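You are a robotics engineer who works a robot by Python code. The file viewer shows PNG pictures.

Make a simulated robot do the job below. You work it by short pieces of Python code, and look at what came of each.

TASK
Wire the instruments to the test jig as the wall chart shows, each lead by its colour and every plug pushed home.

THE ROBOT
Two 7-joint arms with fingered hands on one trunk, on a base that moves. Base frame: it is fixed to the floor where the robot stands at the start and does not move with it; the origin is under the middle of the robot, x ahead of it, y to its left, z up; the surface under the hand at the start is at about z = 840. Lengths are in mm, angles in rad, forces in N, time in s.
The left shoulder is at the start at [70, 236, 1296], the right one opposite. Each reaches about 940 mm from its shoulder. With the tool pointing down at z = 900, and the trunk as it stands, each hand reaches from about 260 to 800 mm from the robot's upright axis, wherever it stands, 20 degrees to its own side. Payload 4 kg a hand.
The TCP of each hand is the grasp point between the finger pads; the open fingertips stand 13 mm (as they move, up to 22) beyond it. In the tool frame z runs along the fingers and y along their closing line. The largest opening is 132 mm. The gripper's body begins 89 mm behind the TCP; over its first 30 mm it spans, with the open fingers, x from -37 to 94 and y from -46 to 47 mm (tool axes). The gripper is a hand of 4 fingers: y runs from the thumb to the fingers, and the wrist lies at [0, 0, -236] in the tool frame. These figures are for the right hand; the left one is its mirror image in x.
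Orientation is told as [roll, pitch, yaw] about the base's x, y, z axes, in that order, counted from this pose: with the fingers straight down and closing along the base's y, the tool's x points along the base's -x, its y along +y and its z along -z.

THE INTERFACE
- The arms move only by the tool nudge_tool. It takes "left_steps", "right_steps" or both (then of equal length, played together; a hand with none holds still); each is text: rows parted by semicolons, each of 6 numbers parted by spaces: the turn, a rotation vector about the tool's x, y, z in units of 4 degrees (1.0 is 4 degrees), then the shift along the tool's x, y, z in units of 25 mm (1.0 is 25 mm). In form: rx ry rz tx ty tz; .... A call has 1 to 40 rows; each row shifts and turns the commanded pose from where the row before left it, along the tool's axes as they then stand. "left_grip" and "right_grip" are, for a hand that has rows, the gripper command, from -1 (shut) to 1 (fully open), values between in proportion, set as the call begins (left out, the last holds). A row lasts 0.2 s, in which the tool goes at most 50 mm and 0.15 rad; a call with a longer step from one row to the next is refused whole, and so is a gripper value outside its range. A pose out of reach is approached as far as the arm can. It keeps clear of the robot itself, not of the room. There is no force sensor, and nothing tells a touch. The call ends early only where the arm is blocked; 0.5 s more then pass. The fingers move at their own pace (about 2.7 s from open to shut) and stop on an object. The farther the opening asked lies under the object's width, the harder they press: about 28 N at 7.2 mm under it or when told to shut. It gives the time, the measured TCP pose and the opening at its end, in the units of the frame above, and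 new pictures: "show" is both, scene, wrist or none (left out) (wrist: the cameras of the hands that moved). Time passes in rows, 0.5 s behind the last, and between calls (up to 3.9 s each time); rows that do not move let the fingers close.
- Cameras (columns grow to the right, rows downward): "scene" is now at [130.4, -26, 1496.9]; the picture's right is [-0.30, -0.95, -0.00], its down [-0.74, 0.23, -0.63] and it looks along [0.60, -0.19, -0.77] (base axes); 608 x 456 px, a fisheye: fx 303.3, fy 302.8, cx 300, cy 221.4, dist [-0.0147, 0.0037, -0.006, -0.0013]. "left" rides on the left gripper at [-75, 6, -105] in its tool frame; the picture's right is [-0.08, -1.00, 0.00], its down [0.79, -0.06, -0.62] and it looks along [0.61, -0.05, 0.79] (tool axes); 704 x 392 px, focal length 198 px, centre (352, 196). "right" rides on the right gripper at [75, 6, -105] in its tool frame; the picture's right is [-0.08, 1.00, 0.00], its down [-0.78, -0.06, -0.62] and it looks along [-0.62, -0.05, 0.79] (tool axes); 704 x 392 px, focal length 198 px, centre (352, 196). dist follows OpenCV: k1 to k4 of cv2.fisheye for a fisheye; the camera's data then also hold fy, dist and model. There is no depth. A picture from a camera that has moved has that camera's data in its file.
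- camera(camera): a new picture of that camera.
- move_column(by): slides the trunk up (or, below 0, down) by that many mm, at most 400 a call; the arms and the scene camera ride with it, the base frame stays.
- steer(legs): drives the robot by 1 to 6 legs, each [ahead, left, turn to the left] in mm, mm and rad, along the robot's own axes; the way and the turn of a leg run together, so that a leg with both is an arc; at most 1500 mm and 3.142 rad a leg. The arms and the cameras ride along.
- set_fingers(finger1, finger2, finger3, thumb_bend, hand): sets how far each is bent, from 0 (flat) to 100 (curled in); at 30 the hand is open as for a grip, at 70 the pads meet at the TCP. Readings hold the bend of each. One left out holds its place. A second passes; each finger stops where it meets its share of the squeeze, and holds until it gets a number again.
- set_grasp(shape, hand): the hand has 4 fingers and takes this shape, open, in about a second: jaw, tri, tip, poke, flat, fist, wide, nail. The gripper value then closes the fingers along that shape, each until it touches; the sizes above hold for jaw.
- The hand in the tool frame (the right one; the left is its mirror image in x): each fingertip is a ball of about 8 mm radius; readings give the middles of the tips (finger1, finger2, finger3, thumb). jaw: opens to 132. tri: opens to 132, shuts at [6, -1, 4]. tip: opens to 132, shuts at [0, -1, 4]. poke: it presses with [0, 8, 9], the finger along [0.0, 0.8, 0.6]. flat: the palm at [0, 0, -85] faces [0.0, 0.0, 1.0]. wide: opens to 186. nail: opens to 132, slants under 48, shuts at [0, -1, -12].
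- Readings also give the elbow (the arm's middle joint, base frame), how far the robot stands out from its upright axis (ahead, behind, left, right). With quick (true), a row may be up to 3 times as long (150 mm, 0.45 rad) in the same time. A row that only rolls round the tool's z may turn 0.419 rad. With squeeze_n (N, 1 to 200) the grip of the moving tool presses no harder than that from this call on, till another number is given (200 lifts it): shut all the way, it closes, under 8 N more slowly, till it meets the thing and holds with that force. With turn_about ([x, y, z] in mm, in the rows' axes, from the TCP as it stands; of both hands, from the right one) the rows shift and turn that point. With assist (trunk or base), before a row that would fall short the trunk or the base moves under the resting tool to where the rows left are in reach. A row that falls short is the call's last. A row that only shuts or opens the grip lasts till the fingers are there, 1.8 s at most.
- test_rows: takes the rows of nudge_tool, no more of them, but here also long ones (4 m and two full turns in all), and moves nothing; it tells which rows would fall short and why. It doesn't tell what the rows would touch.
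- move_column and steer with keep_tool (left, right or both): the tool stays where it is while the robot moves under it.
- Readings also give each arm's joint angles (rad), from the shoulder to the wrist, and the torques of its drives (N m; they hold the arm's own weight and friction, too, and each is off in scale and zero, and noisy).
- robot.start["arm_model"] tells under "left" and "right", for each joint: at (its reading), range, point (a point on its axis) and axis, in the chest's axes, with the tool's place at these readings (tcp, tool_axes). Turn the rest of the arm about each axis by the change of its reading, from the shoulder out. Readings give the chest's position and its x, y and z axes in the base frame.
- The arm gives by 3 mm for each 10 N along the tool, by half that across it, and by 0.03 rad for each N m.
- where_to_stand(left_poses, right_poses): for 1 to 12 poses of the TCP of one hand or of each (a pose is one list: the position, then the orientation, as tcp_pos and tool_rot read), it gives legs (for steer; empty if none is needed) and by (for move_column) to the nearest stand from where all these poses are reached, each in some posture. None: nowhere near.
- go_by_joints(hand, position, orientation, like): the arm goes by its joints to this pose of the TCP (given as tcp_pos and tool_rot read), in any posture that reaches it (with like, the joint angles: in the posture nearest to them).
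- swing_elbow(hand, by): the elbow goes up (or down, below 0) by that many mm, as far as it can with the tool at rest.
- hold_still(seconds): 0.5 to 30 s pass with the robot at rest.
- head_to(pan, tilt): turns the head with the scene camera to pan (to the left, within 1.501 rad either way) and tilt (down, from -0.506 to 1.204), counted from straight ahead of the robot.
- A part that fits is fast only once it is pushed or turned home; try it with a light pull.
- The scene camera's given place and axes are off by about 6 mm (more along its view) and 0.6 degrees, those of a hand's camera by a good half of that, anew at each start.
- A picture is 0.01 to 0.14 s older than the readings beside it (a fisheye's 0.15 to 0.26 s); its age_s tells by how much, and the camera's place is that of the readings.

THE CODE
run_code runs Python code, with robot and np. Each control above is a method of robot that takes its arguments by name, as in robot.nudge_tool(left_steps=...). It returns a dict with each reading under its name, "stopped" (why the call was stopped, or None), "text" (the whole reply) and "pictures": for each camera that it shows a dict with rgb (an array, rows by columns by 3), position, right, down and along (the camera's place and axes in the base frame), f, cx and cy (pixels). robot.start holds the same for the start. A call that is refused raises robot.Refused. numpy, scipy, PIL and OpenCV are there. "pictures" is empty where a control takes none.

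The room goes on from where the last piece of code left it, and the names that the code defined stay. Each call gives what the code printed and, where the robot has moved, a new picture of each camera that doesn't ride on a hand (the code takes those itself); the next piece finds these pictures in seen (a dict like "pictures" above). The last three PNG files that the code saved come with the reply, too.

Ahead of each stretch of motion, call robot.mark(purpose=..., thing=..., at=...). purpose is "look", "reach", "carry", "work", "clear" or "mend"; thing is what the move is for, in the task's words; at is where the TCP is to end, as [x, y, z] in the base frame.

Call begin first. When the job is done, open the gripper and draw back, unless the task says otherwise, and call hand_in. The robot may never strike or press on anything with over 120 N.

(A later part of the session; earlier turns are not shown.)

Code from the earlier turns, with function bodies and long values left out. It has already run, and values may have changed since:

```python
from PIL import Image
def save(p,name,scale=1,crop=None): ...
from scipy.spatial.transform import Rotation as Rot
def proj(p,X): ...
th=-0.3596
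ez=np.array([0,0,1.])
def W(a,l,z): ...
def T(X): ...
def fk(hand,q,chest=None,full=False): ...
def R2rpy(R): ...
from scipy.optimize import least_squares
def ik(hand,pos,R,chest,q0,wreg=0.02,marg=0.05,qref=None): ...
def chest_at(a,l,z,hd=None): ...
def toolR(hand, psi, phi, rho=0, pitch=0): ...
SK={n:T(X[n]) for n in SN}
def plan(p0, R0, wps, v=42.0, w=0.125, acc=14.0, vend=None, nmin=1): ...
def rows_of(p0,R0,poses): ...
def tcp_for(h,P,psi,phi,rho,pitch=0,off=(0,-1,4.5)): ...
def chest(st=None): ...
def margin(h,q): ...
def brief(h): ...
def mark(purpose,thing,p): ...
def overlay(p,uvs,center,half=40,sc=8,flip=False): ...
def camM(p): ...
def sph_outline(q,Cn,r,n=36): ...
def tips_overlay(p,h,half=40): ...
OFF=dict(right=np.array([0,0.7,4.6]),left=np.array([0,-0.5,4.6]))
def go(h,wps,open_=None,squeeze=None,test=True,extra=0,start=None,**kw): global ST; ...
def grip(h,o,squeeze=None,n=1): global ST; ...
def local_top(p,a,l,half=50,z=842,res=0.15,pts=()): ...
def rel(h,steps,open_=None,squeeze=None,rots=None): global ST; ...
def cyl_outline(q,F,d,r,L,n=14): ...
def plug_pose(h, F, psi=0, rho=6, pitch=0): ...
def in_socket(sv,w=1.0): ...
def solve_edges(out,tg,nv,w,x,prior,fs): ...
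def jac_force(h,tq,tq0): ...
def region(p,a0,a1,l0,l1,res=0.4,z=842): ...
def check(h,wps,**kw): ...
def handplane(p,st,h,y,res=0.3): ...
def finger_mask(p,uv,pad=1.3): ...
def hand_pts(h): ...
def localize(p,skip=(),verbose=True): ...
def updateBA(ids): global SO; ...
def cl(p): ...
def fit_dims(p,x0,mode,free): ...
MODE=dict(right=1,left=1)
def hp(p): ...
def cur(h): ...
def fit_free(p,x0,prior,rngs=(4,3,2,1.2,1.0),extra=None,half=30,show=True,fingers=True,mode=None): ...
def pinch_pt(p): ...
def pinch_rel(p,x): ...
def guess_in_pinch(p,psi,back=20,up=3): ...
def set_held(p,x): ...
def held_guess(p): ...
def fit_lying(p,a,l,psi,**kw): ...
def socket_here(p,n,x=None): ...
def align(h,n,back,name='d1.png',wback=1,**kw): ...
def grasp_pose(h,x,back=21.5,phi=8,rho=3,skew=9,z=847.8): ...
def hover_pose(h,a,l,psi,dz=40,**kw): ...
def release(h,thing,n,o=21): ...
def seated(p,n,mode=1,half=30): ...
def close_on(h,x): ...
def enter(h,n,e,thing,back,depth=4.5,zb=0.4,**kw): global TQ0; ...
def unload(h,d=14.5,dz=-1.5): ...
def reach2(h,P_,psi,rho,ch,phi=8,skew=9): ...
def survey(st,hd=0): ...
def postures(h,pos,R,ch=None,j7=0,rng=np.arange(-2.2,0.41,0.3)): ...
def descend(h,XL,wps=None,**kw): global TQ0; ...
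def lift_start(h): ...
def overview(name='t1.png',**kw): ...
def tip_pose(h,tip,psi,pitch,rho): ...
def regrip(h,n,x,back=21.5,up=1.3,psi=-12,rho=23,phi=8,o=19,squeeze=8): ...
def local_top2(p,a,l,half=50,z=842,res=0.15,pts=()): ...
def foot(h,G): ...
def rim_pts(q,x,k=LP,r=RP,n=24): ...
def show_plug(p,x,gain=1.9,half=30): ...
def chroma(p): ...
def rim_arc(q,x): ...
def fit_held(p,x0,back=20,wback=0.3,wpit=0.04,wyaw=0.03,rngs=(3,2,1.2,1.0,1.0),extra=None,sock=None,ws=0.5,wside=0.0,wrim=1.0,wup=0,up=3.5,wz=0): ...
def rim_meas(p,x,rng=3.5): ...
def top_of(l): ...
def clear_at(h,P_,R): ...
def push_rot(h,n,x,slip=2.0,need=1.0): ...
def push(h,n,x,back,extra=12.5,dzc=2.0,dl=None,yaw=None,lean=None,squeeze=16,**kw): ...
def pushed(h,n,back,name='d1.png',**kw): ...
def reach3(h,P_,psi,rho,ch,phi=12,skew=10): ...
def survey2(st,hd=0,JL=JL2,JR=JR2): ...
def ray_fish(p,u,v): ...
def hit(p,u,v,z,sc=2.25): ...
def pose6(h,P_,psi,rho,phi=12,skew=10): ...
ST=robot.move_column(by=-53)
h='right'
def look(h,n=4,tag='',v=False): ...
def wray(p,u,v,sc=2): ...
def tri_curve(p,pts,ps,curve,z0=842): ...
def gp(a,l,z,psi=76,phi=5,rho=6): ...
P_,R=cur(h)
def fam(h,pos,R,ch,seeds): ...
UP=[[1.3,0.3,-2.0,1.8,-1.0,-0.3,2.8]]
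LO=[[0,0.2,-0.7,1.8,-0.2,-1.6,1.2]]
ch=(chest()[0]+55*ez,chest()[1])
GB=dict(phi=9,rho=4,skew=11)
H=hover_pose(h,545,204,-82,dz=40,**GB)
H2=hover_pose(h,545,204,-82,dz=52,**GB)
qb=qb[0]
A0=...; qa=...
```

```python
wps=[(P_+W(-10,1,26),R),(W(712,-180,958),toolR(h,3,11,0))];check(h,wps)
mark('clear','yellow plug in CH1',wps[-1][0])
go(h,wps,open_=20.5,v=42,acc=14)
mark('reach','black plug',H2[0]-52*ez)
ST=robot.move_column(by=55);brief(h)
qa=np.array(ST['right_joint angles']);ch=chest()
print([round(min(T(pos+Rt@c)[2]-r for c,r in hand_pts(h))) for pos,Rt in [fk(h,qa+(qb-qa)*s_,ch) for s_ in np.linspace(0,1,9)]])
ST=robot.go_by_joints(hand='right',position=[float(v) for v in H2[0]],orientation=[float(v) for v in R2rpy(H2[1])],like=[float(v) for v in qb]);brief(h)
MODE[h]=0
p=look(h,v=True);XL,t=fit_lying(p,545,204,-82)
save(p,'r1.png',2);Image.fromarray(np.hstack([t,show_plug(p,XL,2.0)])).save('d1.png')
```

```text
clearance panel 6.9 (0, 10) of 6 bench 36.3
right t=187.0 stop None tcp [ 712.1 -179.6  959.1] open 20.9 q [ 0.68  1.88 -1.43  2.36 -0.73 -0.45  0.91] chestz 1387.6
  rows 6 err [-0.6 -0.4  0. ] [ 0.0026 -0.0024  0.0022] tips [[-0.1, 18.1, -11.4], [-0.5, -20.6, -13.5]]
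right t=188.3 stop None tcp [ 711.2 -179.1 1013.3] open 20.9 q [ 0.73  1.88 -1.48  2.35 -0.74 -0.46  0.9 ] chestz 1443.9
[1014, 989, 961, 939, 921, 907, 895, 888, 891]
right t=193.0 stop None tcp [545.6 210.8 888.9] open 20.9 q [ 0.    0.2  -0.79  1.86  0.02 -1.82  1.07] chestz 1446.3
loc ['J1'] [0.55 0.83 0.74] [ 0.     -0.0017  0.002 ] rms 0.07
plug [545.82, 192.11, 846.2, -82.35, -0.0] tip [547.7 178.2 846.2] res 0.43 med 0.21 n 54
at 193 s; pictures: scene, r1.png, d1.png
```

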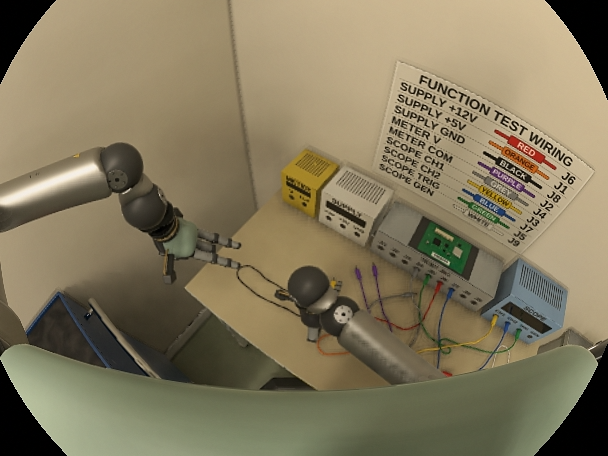

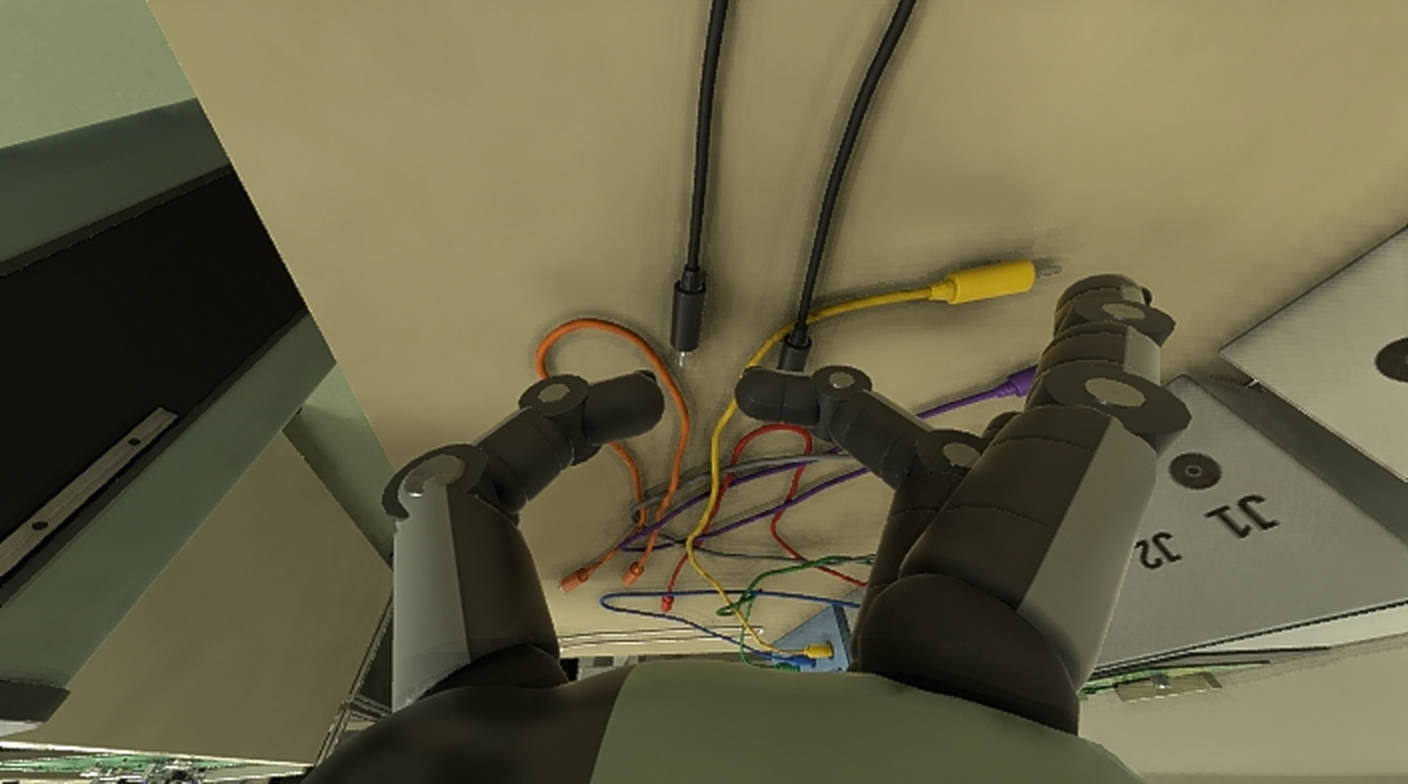

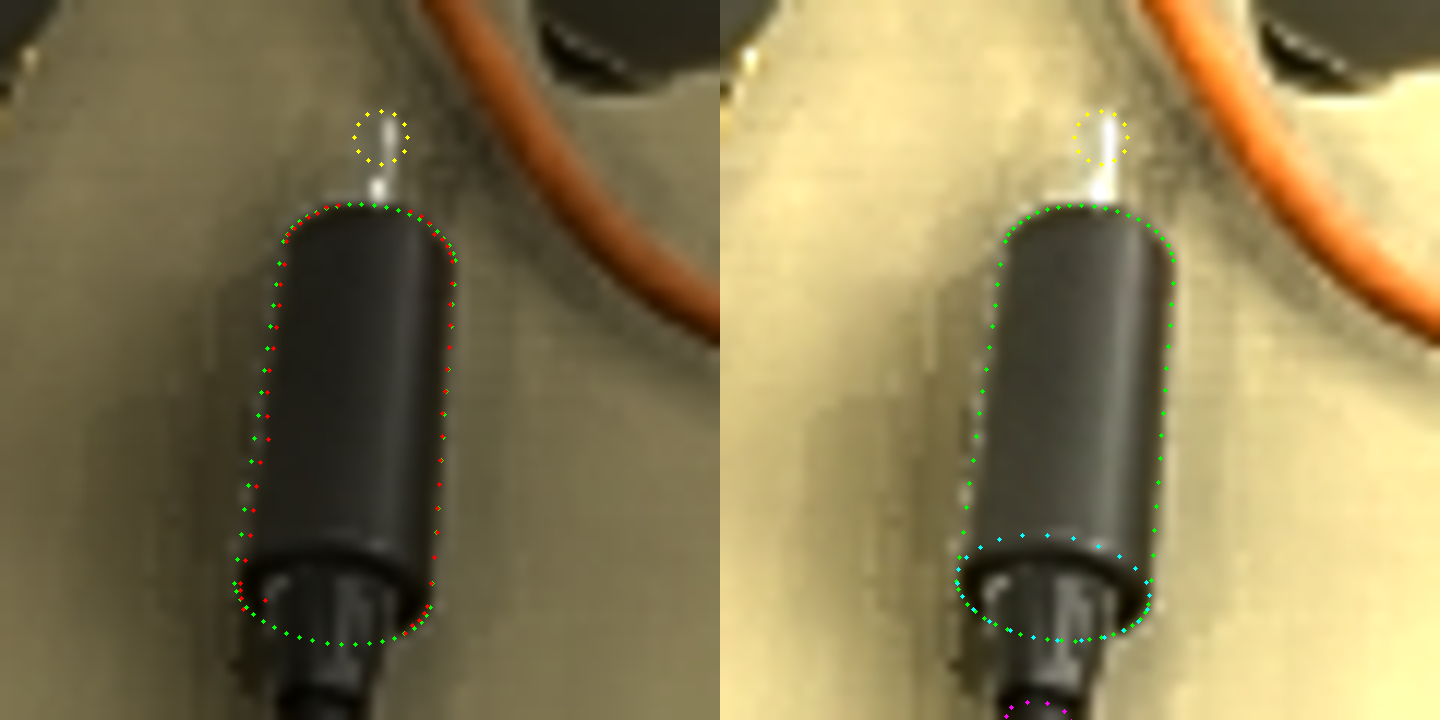

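```python
G=grasp_pose(h,XL,**GB)
tp=lambda a,l,z,psi,rho:tcp_for(h,(a,l,z),psi+9,9,rho,off=OFF[h])
w=[G,(G[0]+25*ez,G[1]),tp(560,120,915,-75,10),tp(620,-30,925,-55,14),tp(720,-100,915,-18,18),tp(783,-100,888,2,20),tp(815,-100,888,2,20)]
c0=cur(h);r=robot.test_rows(right_steps=';'.join(rows_of(*c0,plan(*c0,w,v=40))));print(r['text'])
if r['text'].startswith('every row'):
    p,x,t=descend(h,XL,**GB)
    pr=pinch_rel(p,x)
    if abs(pr[1])<3 and 19.5<pr[0]<23.5 and pr[2]<5:
        p,x,t,BACK=close_on(h,x)
    Image.fromarray(np.hstack([t,show_plug(p,x,3.0)])).save('d1.png');save(p,'r1.png',2)
```

```text
every row is in reach
right fingertips at the last pose, as now bent (base frame): [[722.0, -282.0, 921.0], [732.0, -365.0, 895.0], [767.0, -293.0, 927.0], [726.0, -401.0, 884.0]]
  clearance panel 170.2 (2, 2) of 4 bench -1.3
right t=194.3 stop None tcp [545.1 209.1 837.7] open 21.1 q [ 0.    0.2  -0.81  1.72  0.03 -1.68  1.08] chestz 1446.4
  rows 5 err [ 0.1 -1.5  0.7] [0.002  0.0024 0.0048] tips [[-0.1, 18.1, -11.4], [-0.5, -20.6, -13.5]]
  force [-0.4  3.4 -4.9]
loc ['J1', 'J2', 'J3'] [0.02 0.35 0.15] [ 0.0006 -0.0003  0.0004] rms 0.19
plug [545.81, 192.18, 846.2, -81.13, -0.0] tip [548.  178.4 846.2] res 0.82 med 0.51 n 52
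  pinch [20.4  0.9  2.7]
right t=196.2 stop None tcp [545.3 210.7 839.2] open 8.0 q [ 0.    0.2  -0.82  1.72  0.04 -1.68  1.09] chestz 1446.3
  asked [0. 0. 0.] moved [-0.3  0.6  0.8] turned [ 0.17 -0.19 -0.06] tips [[0.2, 10.2, -11.0], [0.4, -15.5, -12.8]] tq [5.95, -3.96, 0.62, 6.17, -0.04, -0.31, -0.07]
plug [546.31, 191.65, 846.2, -75.7, 1.0] tip [549.8 178.1 846.4] res 0.42 med 0.19 n 35
  pinch [21.2  1.4  2.9] [[0.2, 10.2, -11.0], [0.4, -15.5, -12.8]] [12.0, 73.0, 14.0, 56.0]
at 196 s; pictures: scene, d1.png, r1.png
```

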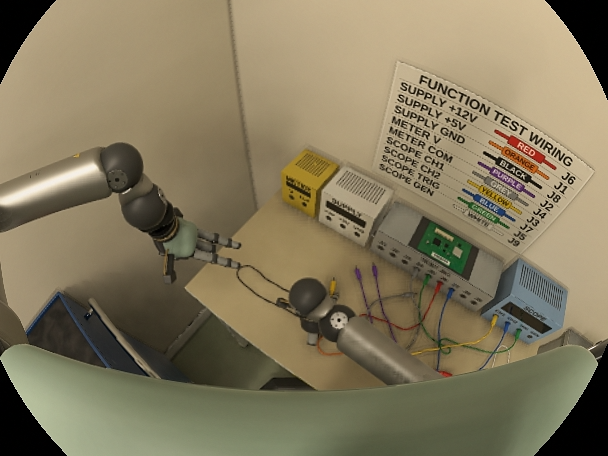

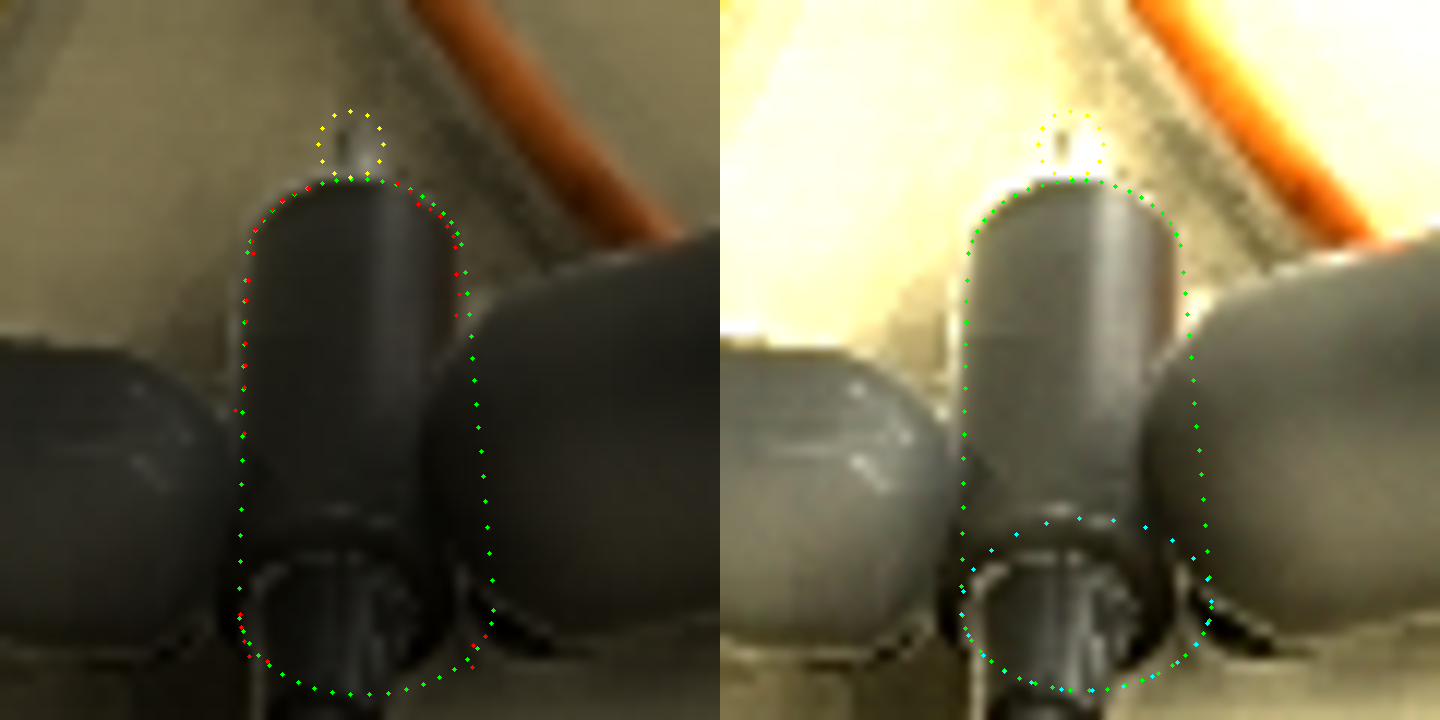

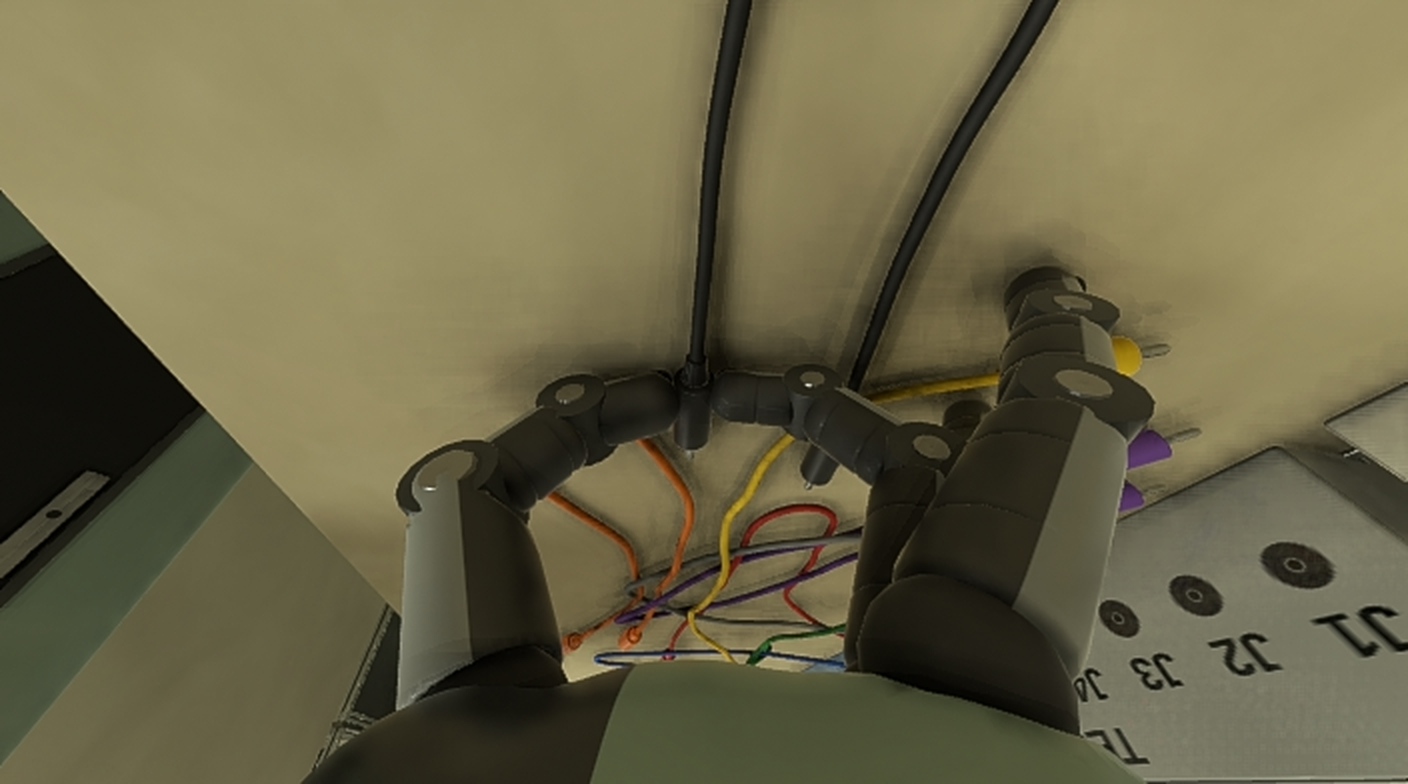

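```python
x[3]=-80;x,t=fit_held(p,x,back=21,wback=0,wside=2,wz=3,wrim=0,wpit=0.3);set_held(p,x);BACK=pinch_rel(p,x)[0];pg=p;xg=x.copy()
n='J8';s=SK[n];P_,R=cur(h)
PRE=plug_pose(h,(s[0]-25,s[1],s[2]),psi=3,rho=20)
wps=[(P_+W(0,-3,22),R),plug_pose(h,(560,95,912),psi=-78,rho=10),plug_pose(h,(615,-60,925),psi=-60,rho=14),plug_pose(h,(725,-118,920),psi=-18,rho=18),plug_pose(h,(783,-103,893),psi=0,rho=20),PRE]
check(h,wps)
mark('carry','black plug to J8',PRE[0])
go(h,wps,v=36,acc=10,start=lift_start(h),squeeze=6)
p,x,sv,e=align(h,n,BACK,wrim=0,wback=1,wside=1,wup=0.3,up=3.5,name='d0.png')
Image.fromarray(np.hstack([show_plug(p,x,3.0),show_plug(pg,xg,3.0)])).save('d1.png');save(p,'r1.png',2)
```

```text
plug [546.07, 191.4, 846.17, -80.22, 0.29] tip [548.4 177.6 846.2] res 0.54 med 0.21 n 32
  pinch back, side, up [21.5 -0.   2.7]
  clearance panel 10.5 (18, 17) of 19 bench 8.2
right t=201.9 stop None tcp [779.2 -96.2 880.3] open 7.6 q [-0.46  0.69  0.4   1.71 -1.19 -0.46 -0.01] chestz 1445.6
  rows 21 err [-0.9 -1.3  2. ] [-0.0059 -0.0024 -0.0025] tips [[0.2, 10.2, -11.0], [0.4, -15.5, -12.8]]
loc ['J8', 'J9'] [ 1.25 -0.33  0.79] [ 0.0001 -0.0012 -0.0006] rms 0.18
plug [800.21, -100.65, 886.56, 4.86, -0.14] tip [814.2 -99.5 886.5] res 0.44 med 0.26 n 33
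  pinch back, side, up [21.6 -0.5  3.2]
socket J8 offset from map [ 0.02 -0.03] n 26
tip - socket [-10.68   0.72   2.52] [26.0, 74.0, 27.0, 90.0]
at 202 s; pictures: scene, d0.png, d1.png, r1.png
```

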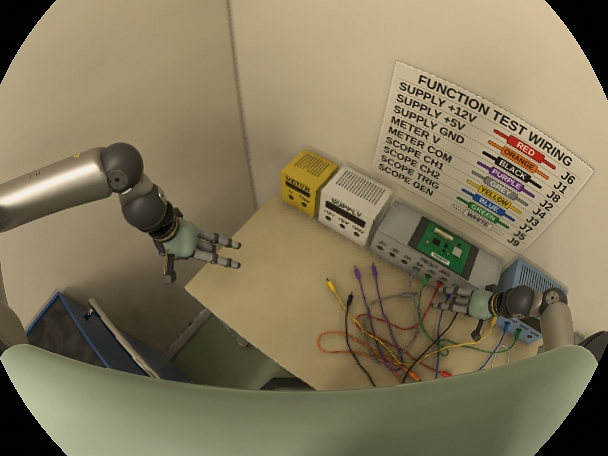

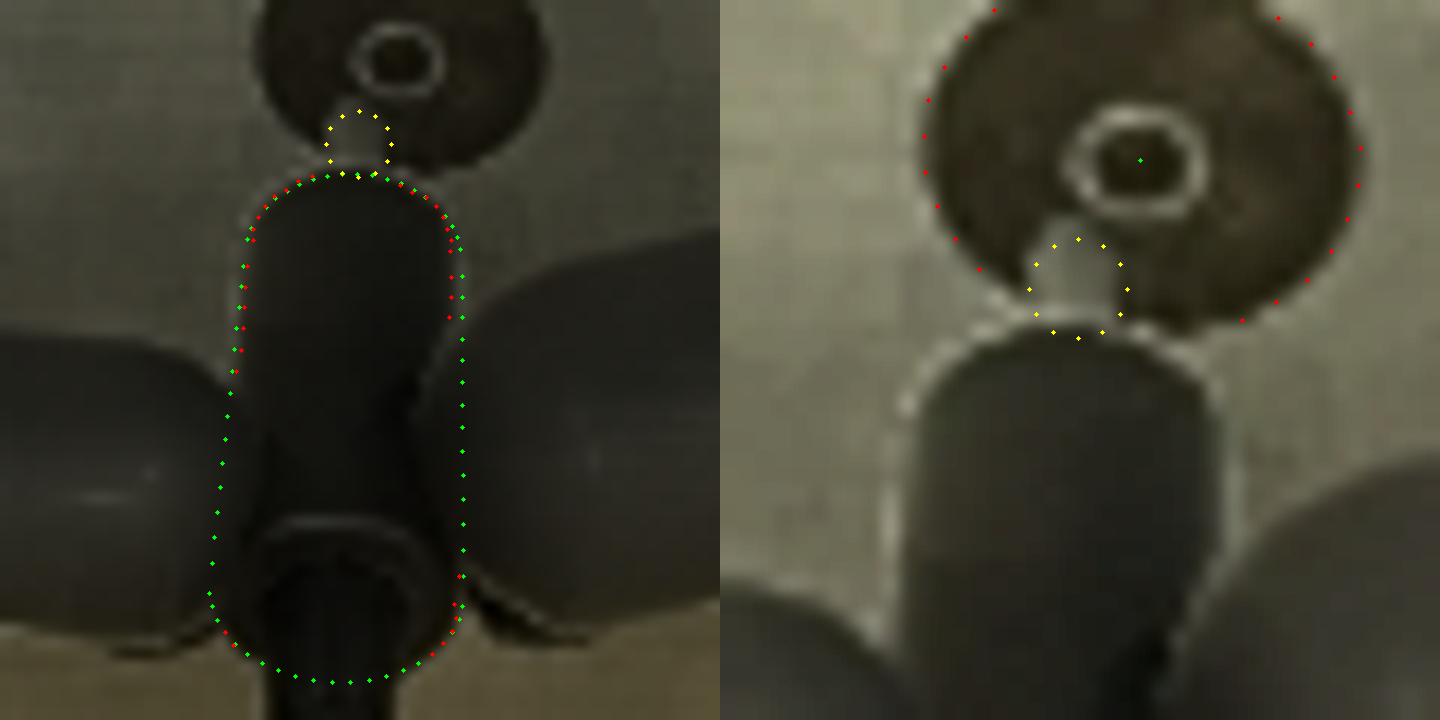

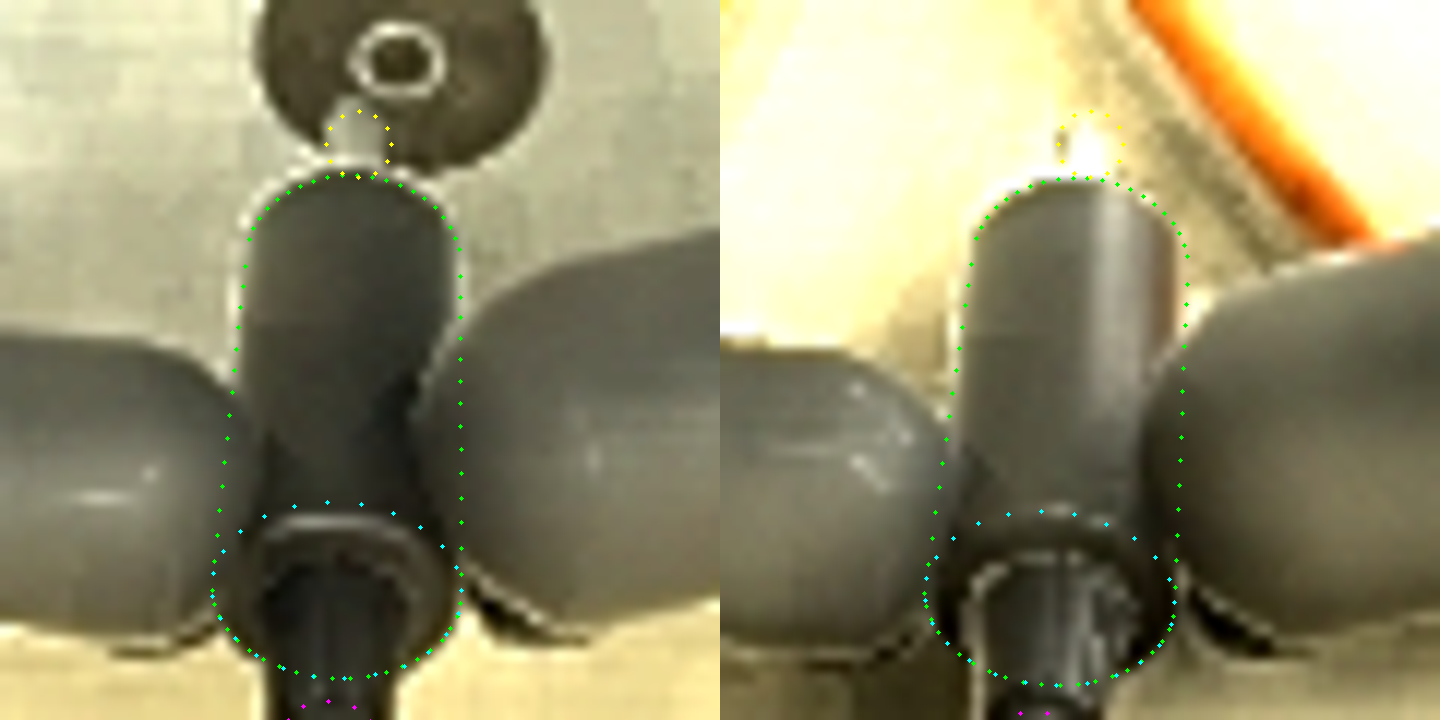

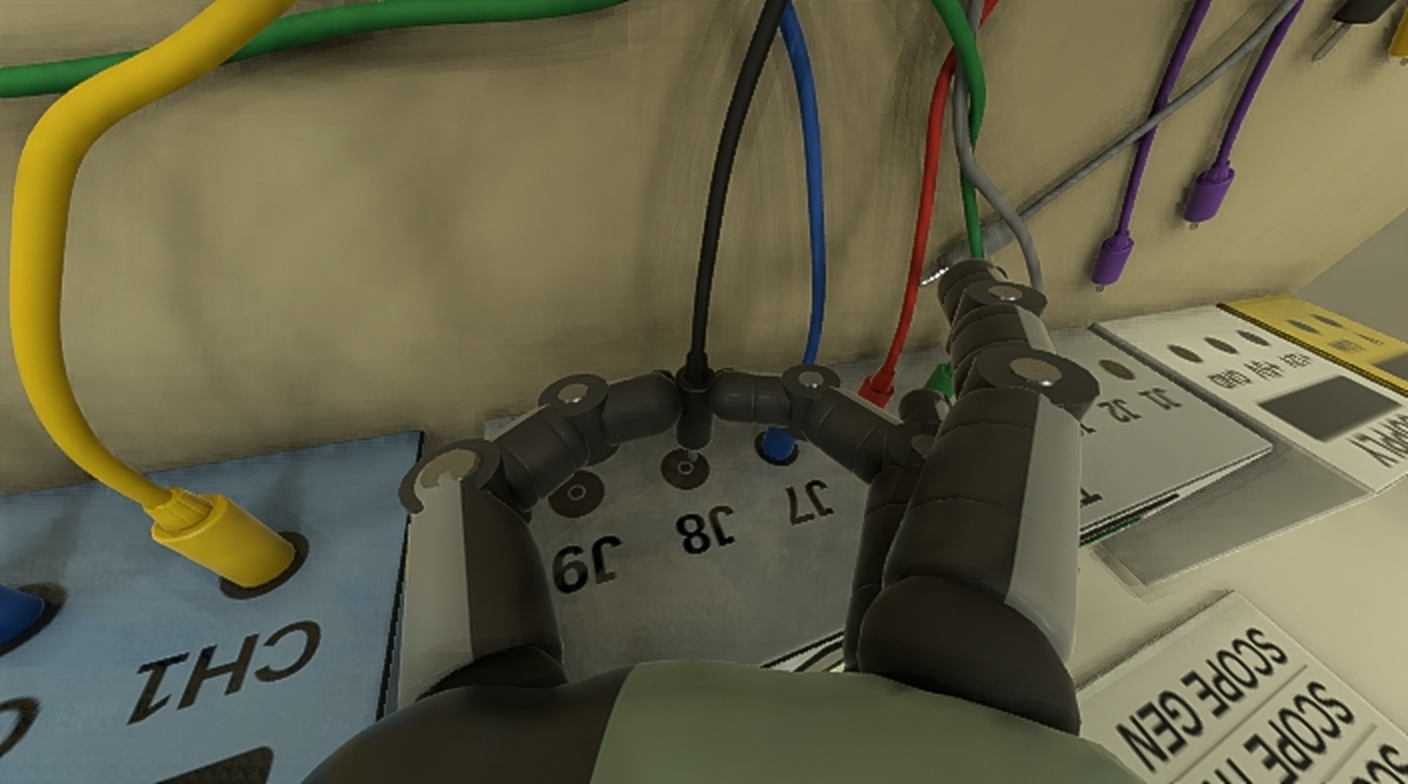

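```python
x[4]=3;set_held(p,x)
p,x,sv,e=enter(h,n,np.array([-10.4,0.9,2.9]),'black plug into J8',BACK,wrim=0,wback=1,wside=1,wup=0.5,up=3.8,wpit=0.2,name='d0.png')
def zoom(p,X,half=30,gain=3.0): return overlay(dict(p,rgb=np.clip(p['rgb']*float(gain),0,255).astype(np.uint8)),[],proj(cl(p),X),half,int(360/half),True)
Image.fromarray(np.hstack([show_plug(p,x,4.0),zoom(p,W(*sv),20,4.5)])).save('d1.png')
```

```text
right t=203.3 stop None tcp [793.2 -97.7 876.3] open 7.6 q [-0.41  0.71  0.37  1.66 -1.19 -0.45 -0.03] chestz 1445.6
  asked [14.9 -0.9 -2.5] moved [13.6  0.6 -4.4] turned [-0.03  0.07 -0.02] tips [[0.2, 10.2, -11.0], [0.4, -15.5, -12.8]] tq [5.5, 13.07, 7.03, 4.32, 0.95, 0.38, -0.12]
  force [ 4.8 -0.2 -0. ]
loc ['P12', 'P5', 'GND', 'J1', 'J2', 'J8', 'J9'] [ 0.12 -2.11  1.05] [-0.0003 -0.0009  0.0001] rms 0.51
plug [814.07, -102.27, 883.41, 3.87, 1.83] tip [ 828.  -101.3  883.9] res 0.69 med 0.20 n 31
  pinch back, side, up [21.5 -0.5  3.8]
socket J8 offset from map [ 0.01 -0.03] n 21
tip - socket [ 3.19 -1.12 -0.15] [26.0, 74.0, 27.0, 90.0]
at 203 s; pictures: scene, d0.png, d1.png
```

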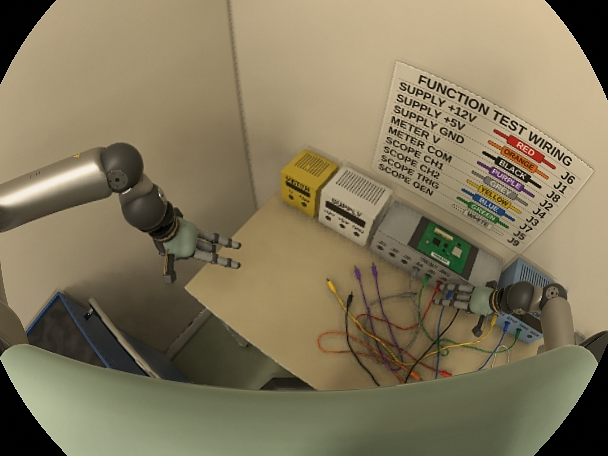

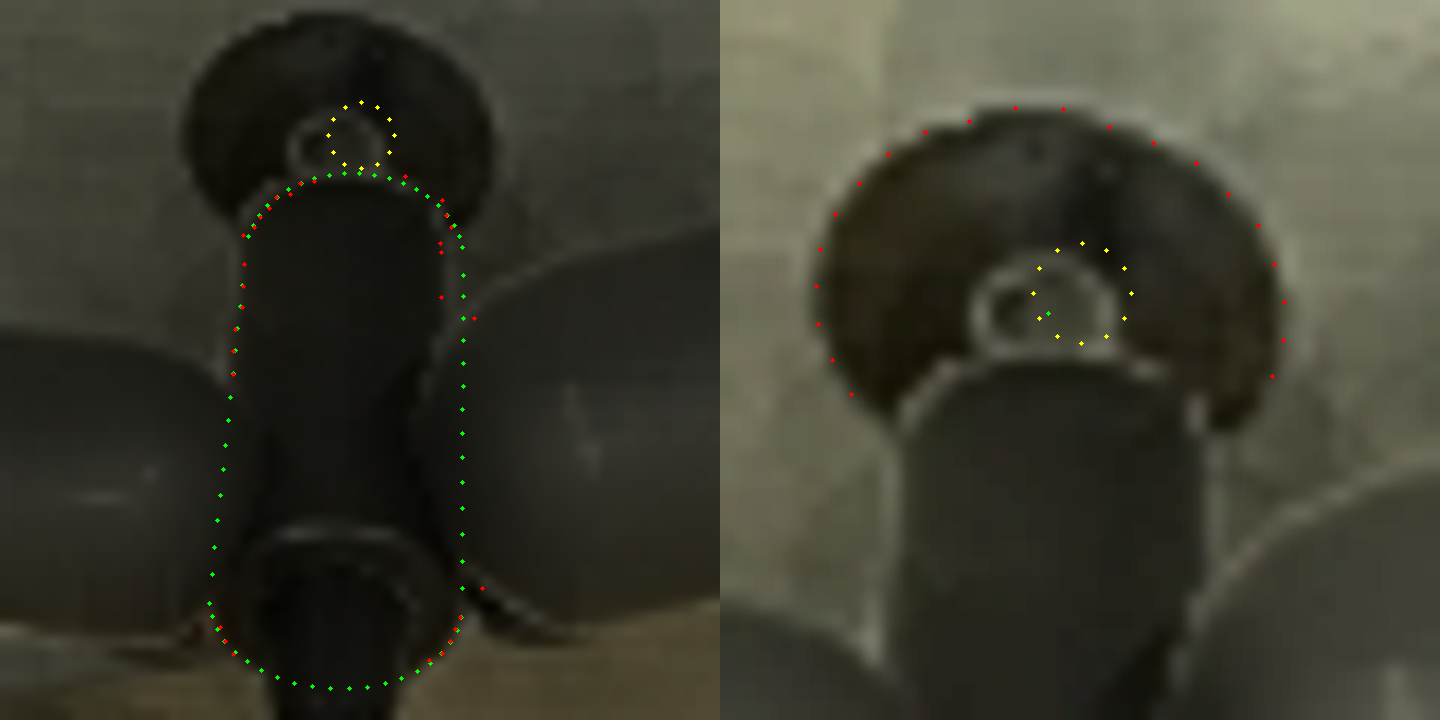

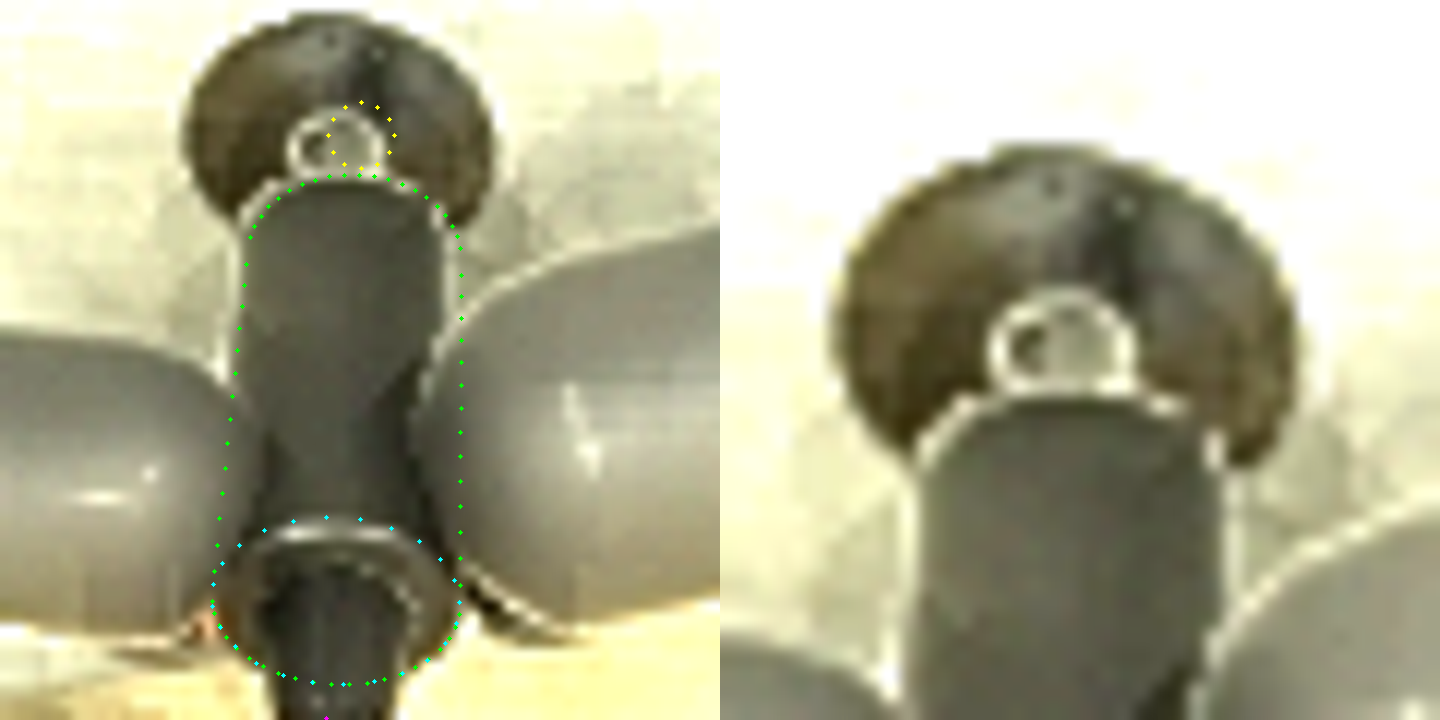

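```python
x[4]=3.5
p,x=push(h,n,x,BACK,extra=12,dl=1.8,dzc=1.5,squeeze=18,wside=0.5,wpit=0.2,name='d0.png')
Image.fromarray(np.hstack([show_plug(p,x,5.0),zoom(p,W(*SK[n]),20,6)])).save('d1.png')
```

```text
lean 4.0 yaw 0.0 clear [(np.float64(0.9), 14), (np.float64(2.0), 13), (np.float64(3.9), 2)]
right t=205.3 stop None tcp [807.6 -96.1 876.6] open 4.7 q [-0.4   0.7   0.36  1.64 -1.13 -0.47 -0.08] chestz 1445.8
  asked [23.6  1.8  2.6] moved [14.9  2.3 -0.3] turned [-0.42 -3.22  0.15] tips [[0.2, 10.2, -11.0], [0.3, -14.3, -13.4]] tq [13.47, 18.1, 12.89, 6.05, 5.63, 0.03, -0.16]
  force [20.3  1.1  1.3] torque [-0.63  2.22  1.12]
loc ['P12', 'P5', 'GND', 'J1', 'J2', 'J3', 'J8'] [-0.17 -1.09  0.41] [ 0.0002 -0.0004  0.0018] rms 0.66
socket J8 offset from map [ 0.   -0.02] n 8
plug [821.15, -100.33, 883.89, 3.49, 3.18] tip [835.1 -99.5 884.7] res 0.40 med 0.20 n 31
  pinch back, side, up [14.5 -1.   4.2]
GAP 3.7 [26.0, 74.0, 26.0, 90.0]
at 205 s; pictures: scene, d0.png, d1.png
```

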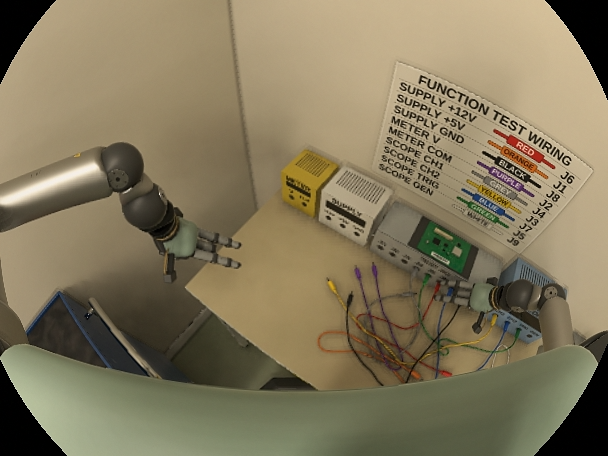

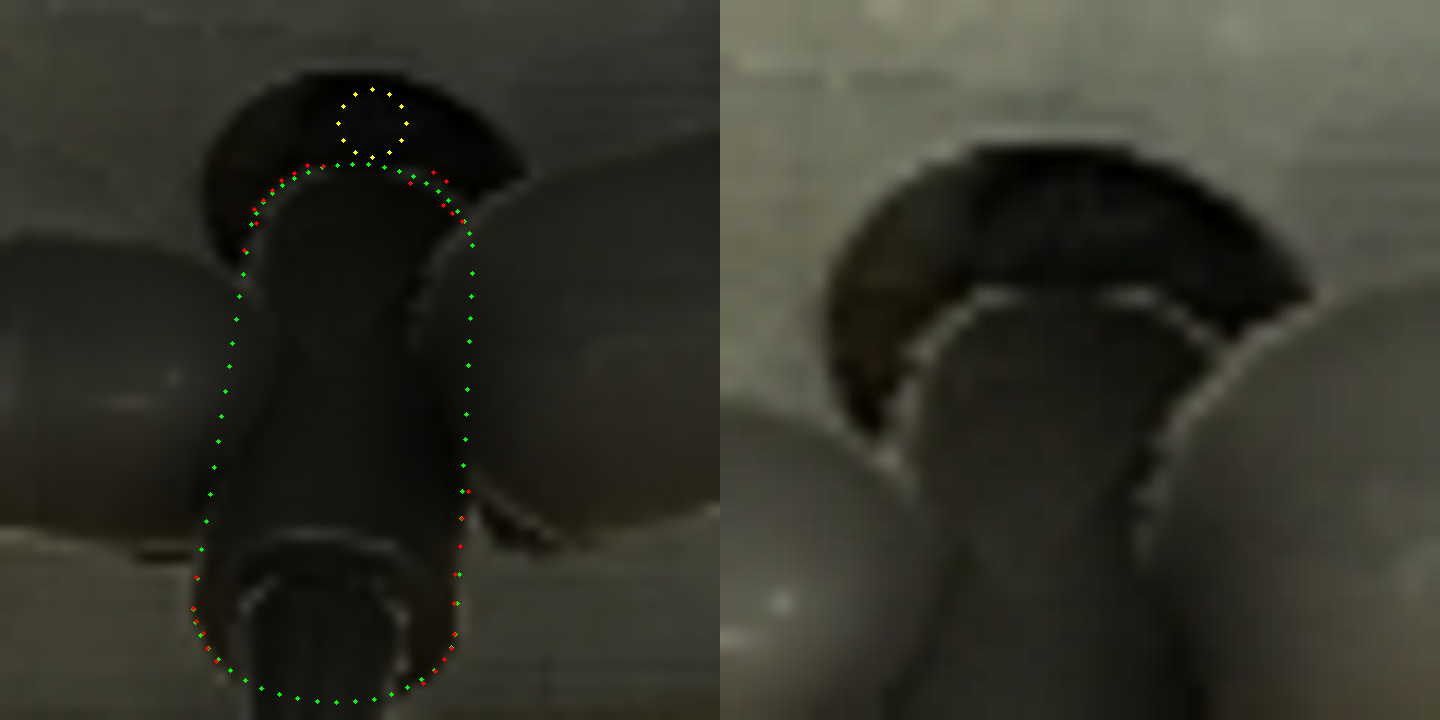

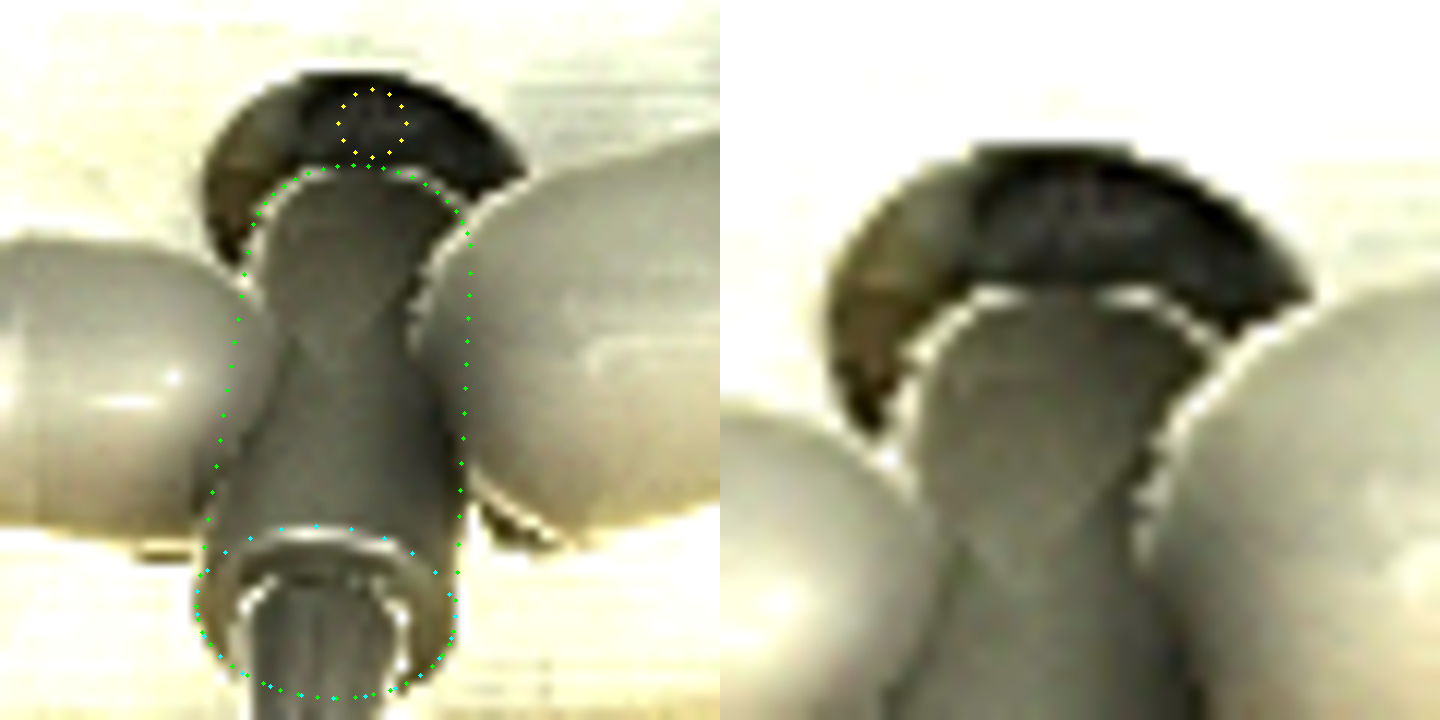

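```python
mark('mend','black plug into J8',cur(h)[0]+W(-8,0,-3))
rel(h,[(-5,0,-0.5),(-6,-0.3,-2.0),(-6.5,-0.3,-2.5)],open_=17)
p=look(h,v=True);sv=socket_here(p,n,x)[0];x,t=fit_held(p,x,back=21,wback=0,sock=sv,ws=1.0,wrim=0)
Image.fromarray(np.hstack([t,show_plug(p,x,4.0)])).save('d1.png');print([(round(a,1),i) for a,i in clear_at(h,*cur(h))[:4]])
```

```text
right t=206.5 stop None tcp [800.7 -98.2 875.7] open 15.6 q [-0.44  0.69  0.38  1.68 -1.1  -0.47 -0.09] chestz 1446.3
  asked [-17.5  -0.6  -5. ] moved [-8.1  1.2 -2.6] turned [ 0.1  -0.46 -0.08] tips [[0.4, 16.1, -11.2], [0.3, -18.0, -12.8]] tq [3.05, 10.76, 6.13, 4.34, 0.33, 0.41, -0.1]
loc ['J2', 'J8', 'J9'] [ 0.77 -1.4   0.02] [-0.0005 -0.0004 -0.0014] rms 0.36
socket J8 offset from map [-0.01 -0.05] n 21
plug [824.35, -100.22, 883.95, -2.07, 7.62] tip [ 838.2 -100.7  885.8] res 0.52 med 0.26 n 54
  pinch back, side, up [24.9 -2.   4.8]
[(np.float64(6.1), 14), (np.float64(7.4), 13), (np.float64(9.4), 10), (np.float64(10.1), 2)]
at 207 s; pictures: scene, d1.png
```

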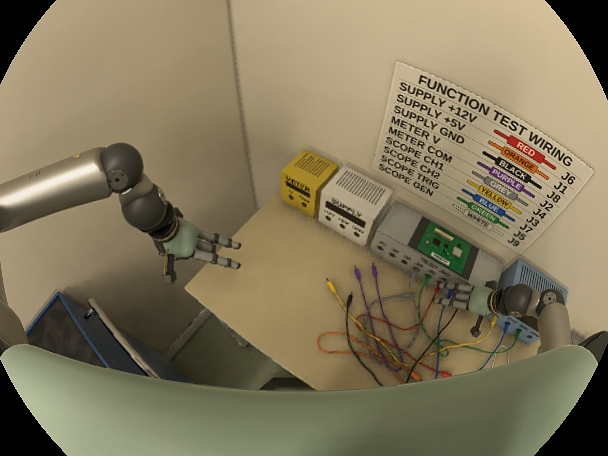

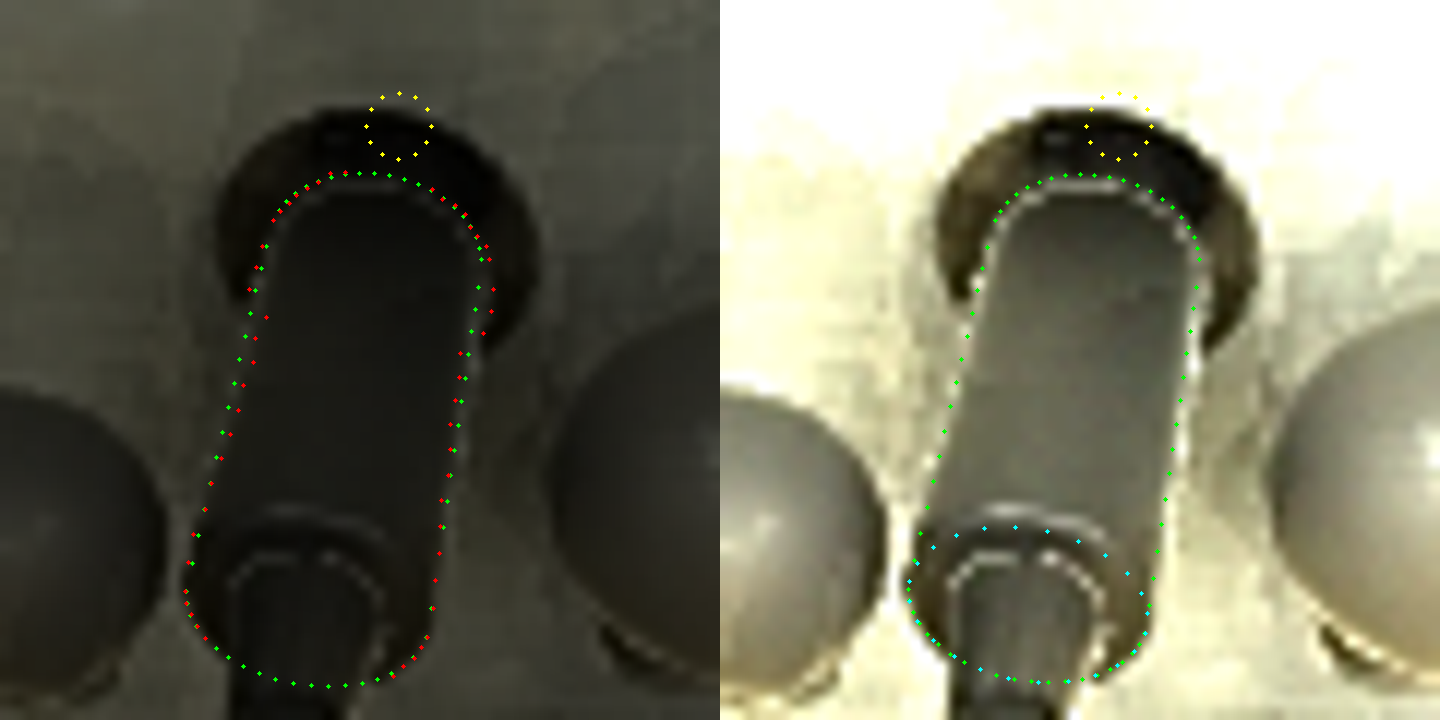

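```python
x=np.array([822.4,-100.2,883.9,-2,3.5]);print(np.round(pinch_rel(p,x),1))
rel(h,[(1.2,1.8,-1.3)])
rel(h,[(0,0,0)]*2,open_=0,squeeze=14)
TQ0=ST[h+'_joint torques'];p=look(h);set_held(p,x);print(np.round(pinch_rel(p,x),1))
mark('work','black plug into J8',cur(h)[0]+W(3,0,0))
p,x=push(h,n,x,22,extra=12,dl=-0.3,dzc=1.0,squeeze=18,lean=0,yaw=0,wside=0.5,wpit=0.5,name='d0.png')
Image.fromarray(np.hstack([show_plug(p,x,5.0),zoom(p,W(*SK[n]),20,6)])).save('d1.png')
```

```text
[23.2 -2.6  2.9]
right t=207.2 stop None tcp [802.  -95.3 872.8] open 18.1 q [-0.44  0.69  0.37  1.67 -1.1  -0.48 -0.1 ] chestz 1446.4
  asked [ 1.2  1.8 -1.3] moved [ 1.2  2.1 -1.6] turned [-0.03  0.09 -0.06] tips [[0.2, 16.6, -10.3], [0.3, -18.0, -12.8]] tq [3.19, 11.74, 5.97, 4.87, 0.26, 0.35, -0.03]
right t=209.5 stop None tcp [802.  -95.  872.7] open 8.3 q [-0.44  0.69  0.37  1.67 -1.1  -0.48 -0.1 ] chestz 1446.4
  asked [0. 0. 0.] moved [-0.   0.3 -0.1] turned [-0.    0.01 -0.04] tips [[0.1, 10.6, -11.1], [0.1, -13.1, -13.7]] tq [3.36, 11.75, 6.27, 4.6, 0.26, 0.17, -0.08]
[21.8 -1.5  1.3]
  lean 0.0 yaw 0.0 clear [(np.float64(1.2), 14), (np.float64(2.5), 13), (np.float64(5.0), 10)]
right t=210.9 stop None tcp [804.9 -95.3 873.7] open 7.9 q [-0.4   0.7   0.36  1.64 -1.11 -0.47 -0.09] chestz 1444.6
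  asked [14.4 -0.3  2.1] moved [4.1 0.4 0.4] turned [-0.18  0.32  0.16] tips [[0.1, 10.6, -11.1], [-0.5, -13.4, -14.2]] tq [13.02, 18.03, 12.76, 6.0, 5.35, 0.04, -0.12]
  force [18.5  1.5  0.8] torque [-0.49  1.31  0.68]
loc ['P12', 'P5', 'GND', 'J1', 'J2', 'J3', 'J8'] [-0.02 -0.84 -0.52] [0.0008 0.0004 0.0013] rms 0.57
socket J8 offset from map [-0.01 -0.  ] n 13
plug [825.6, -100.09, 884.14, 1.55, 2.04] tip [839.6 -99.7 884.6] res 0.55 med 0.34 n 23
  pinch back, side, up [20.9 -1.   0.3]
GAP -0.8 [26.0, 73.0, 26.0, 90.0]
at 211 s; pictures: scene, d0.png, d1.png
```

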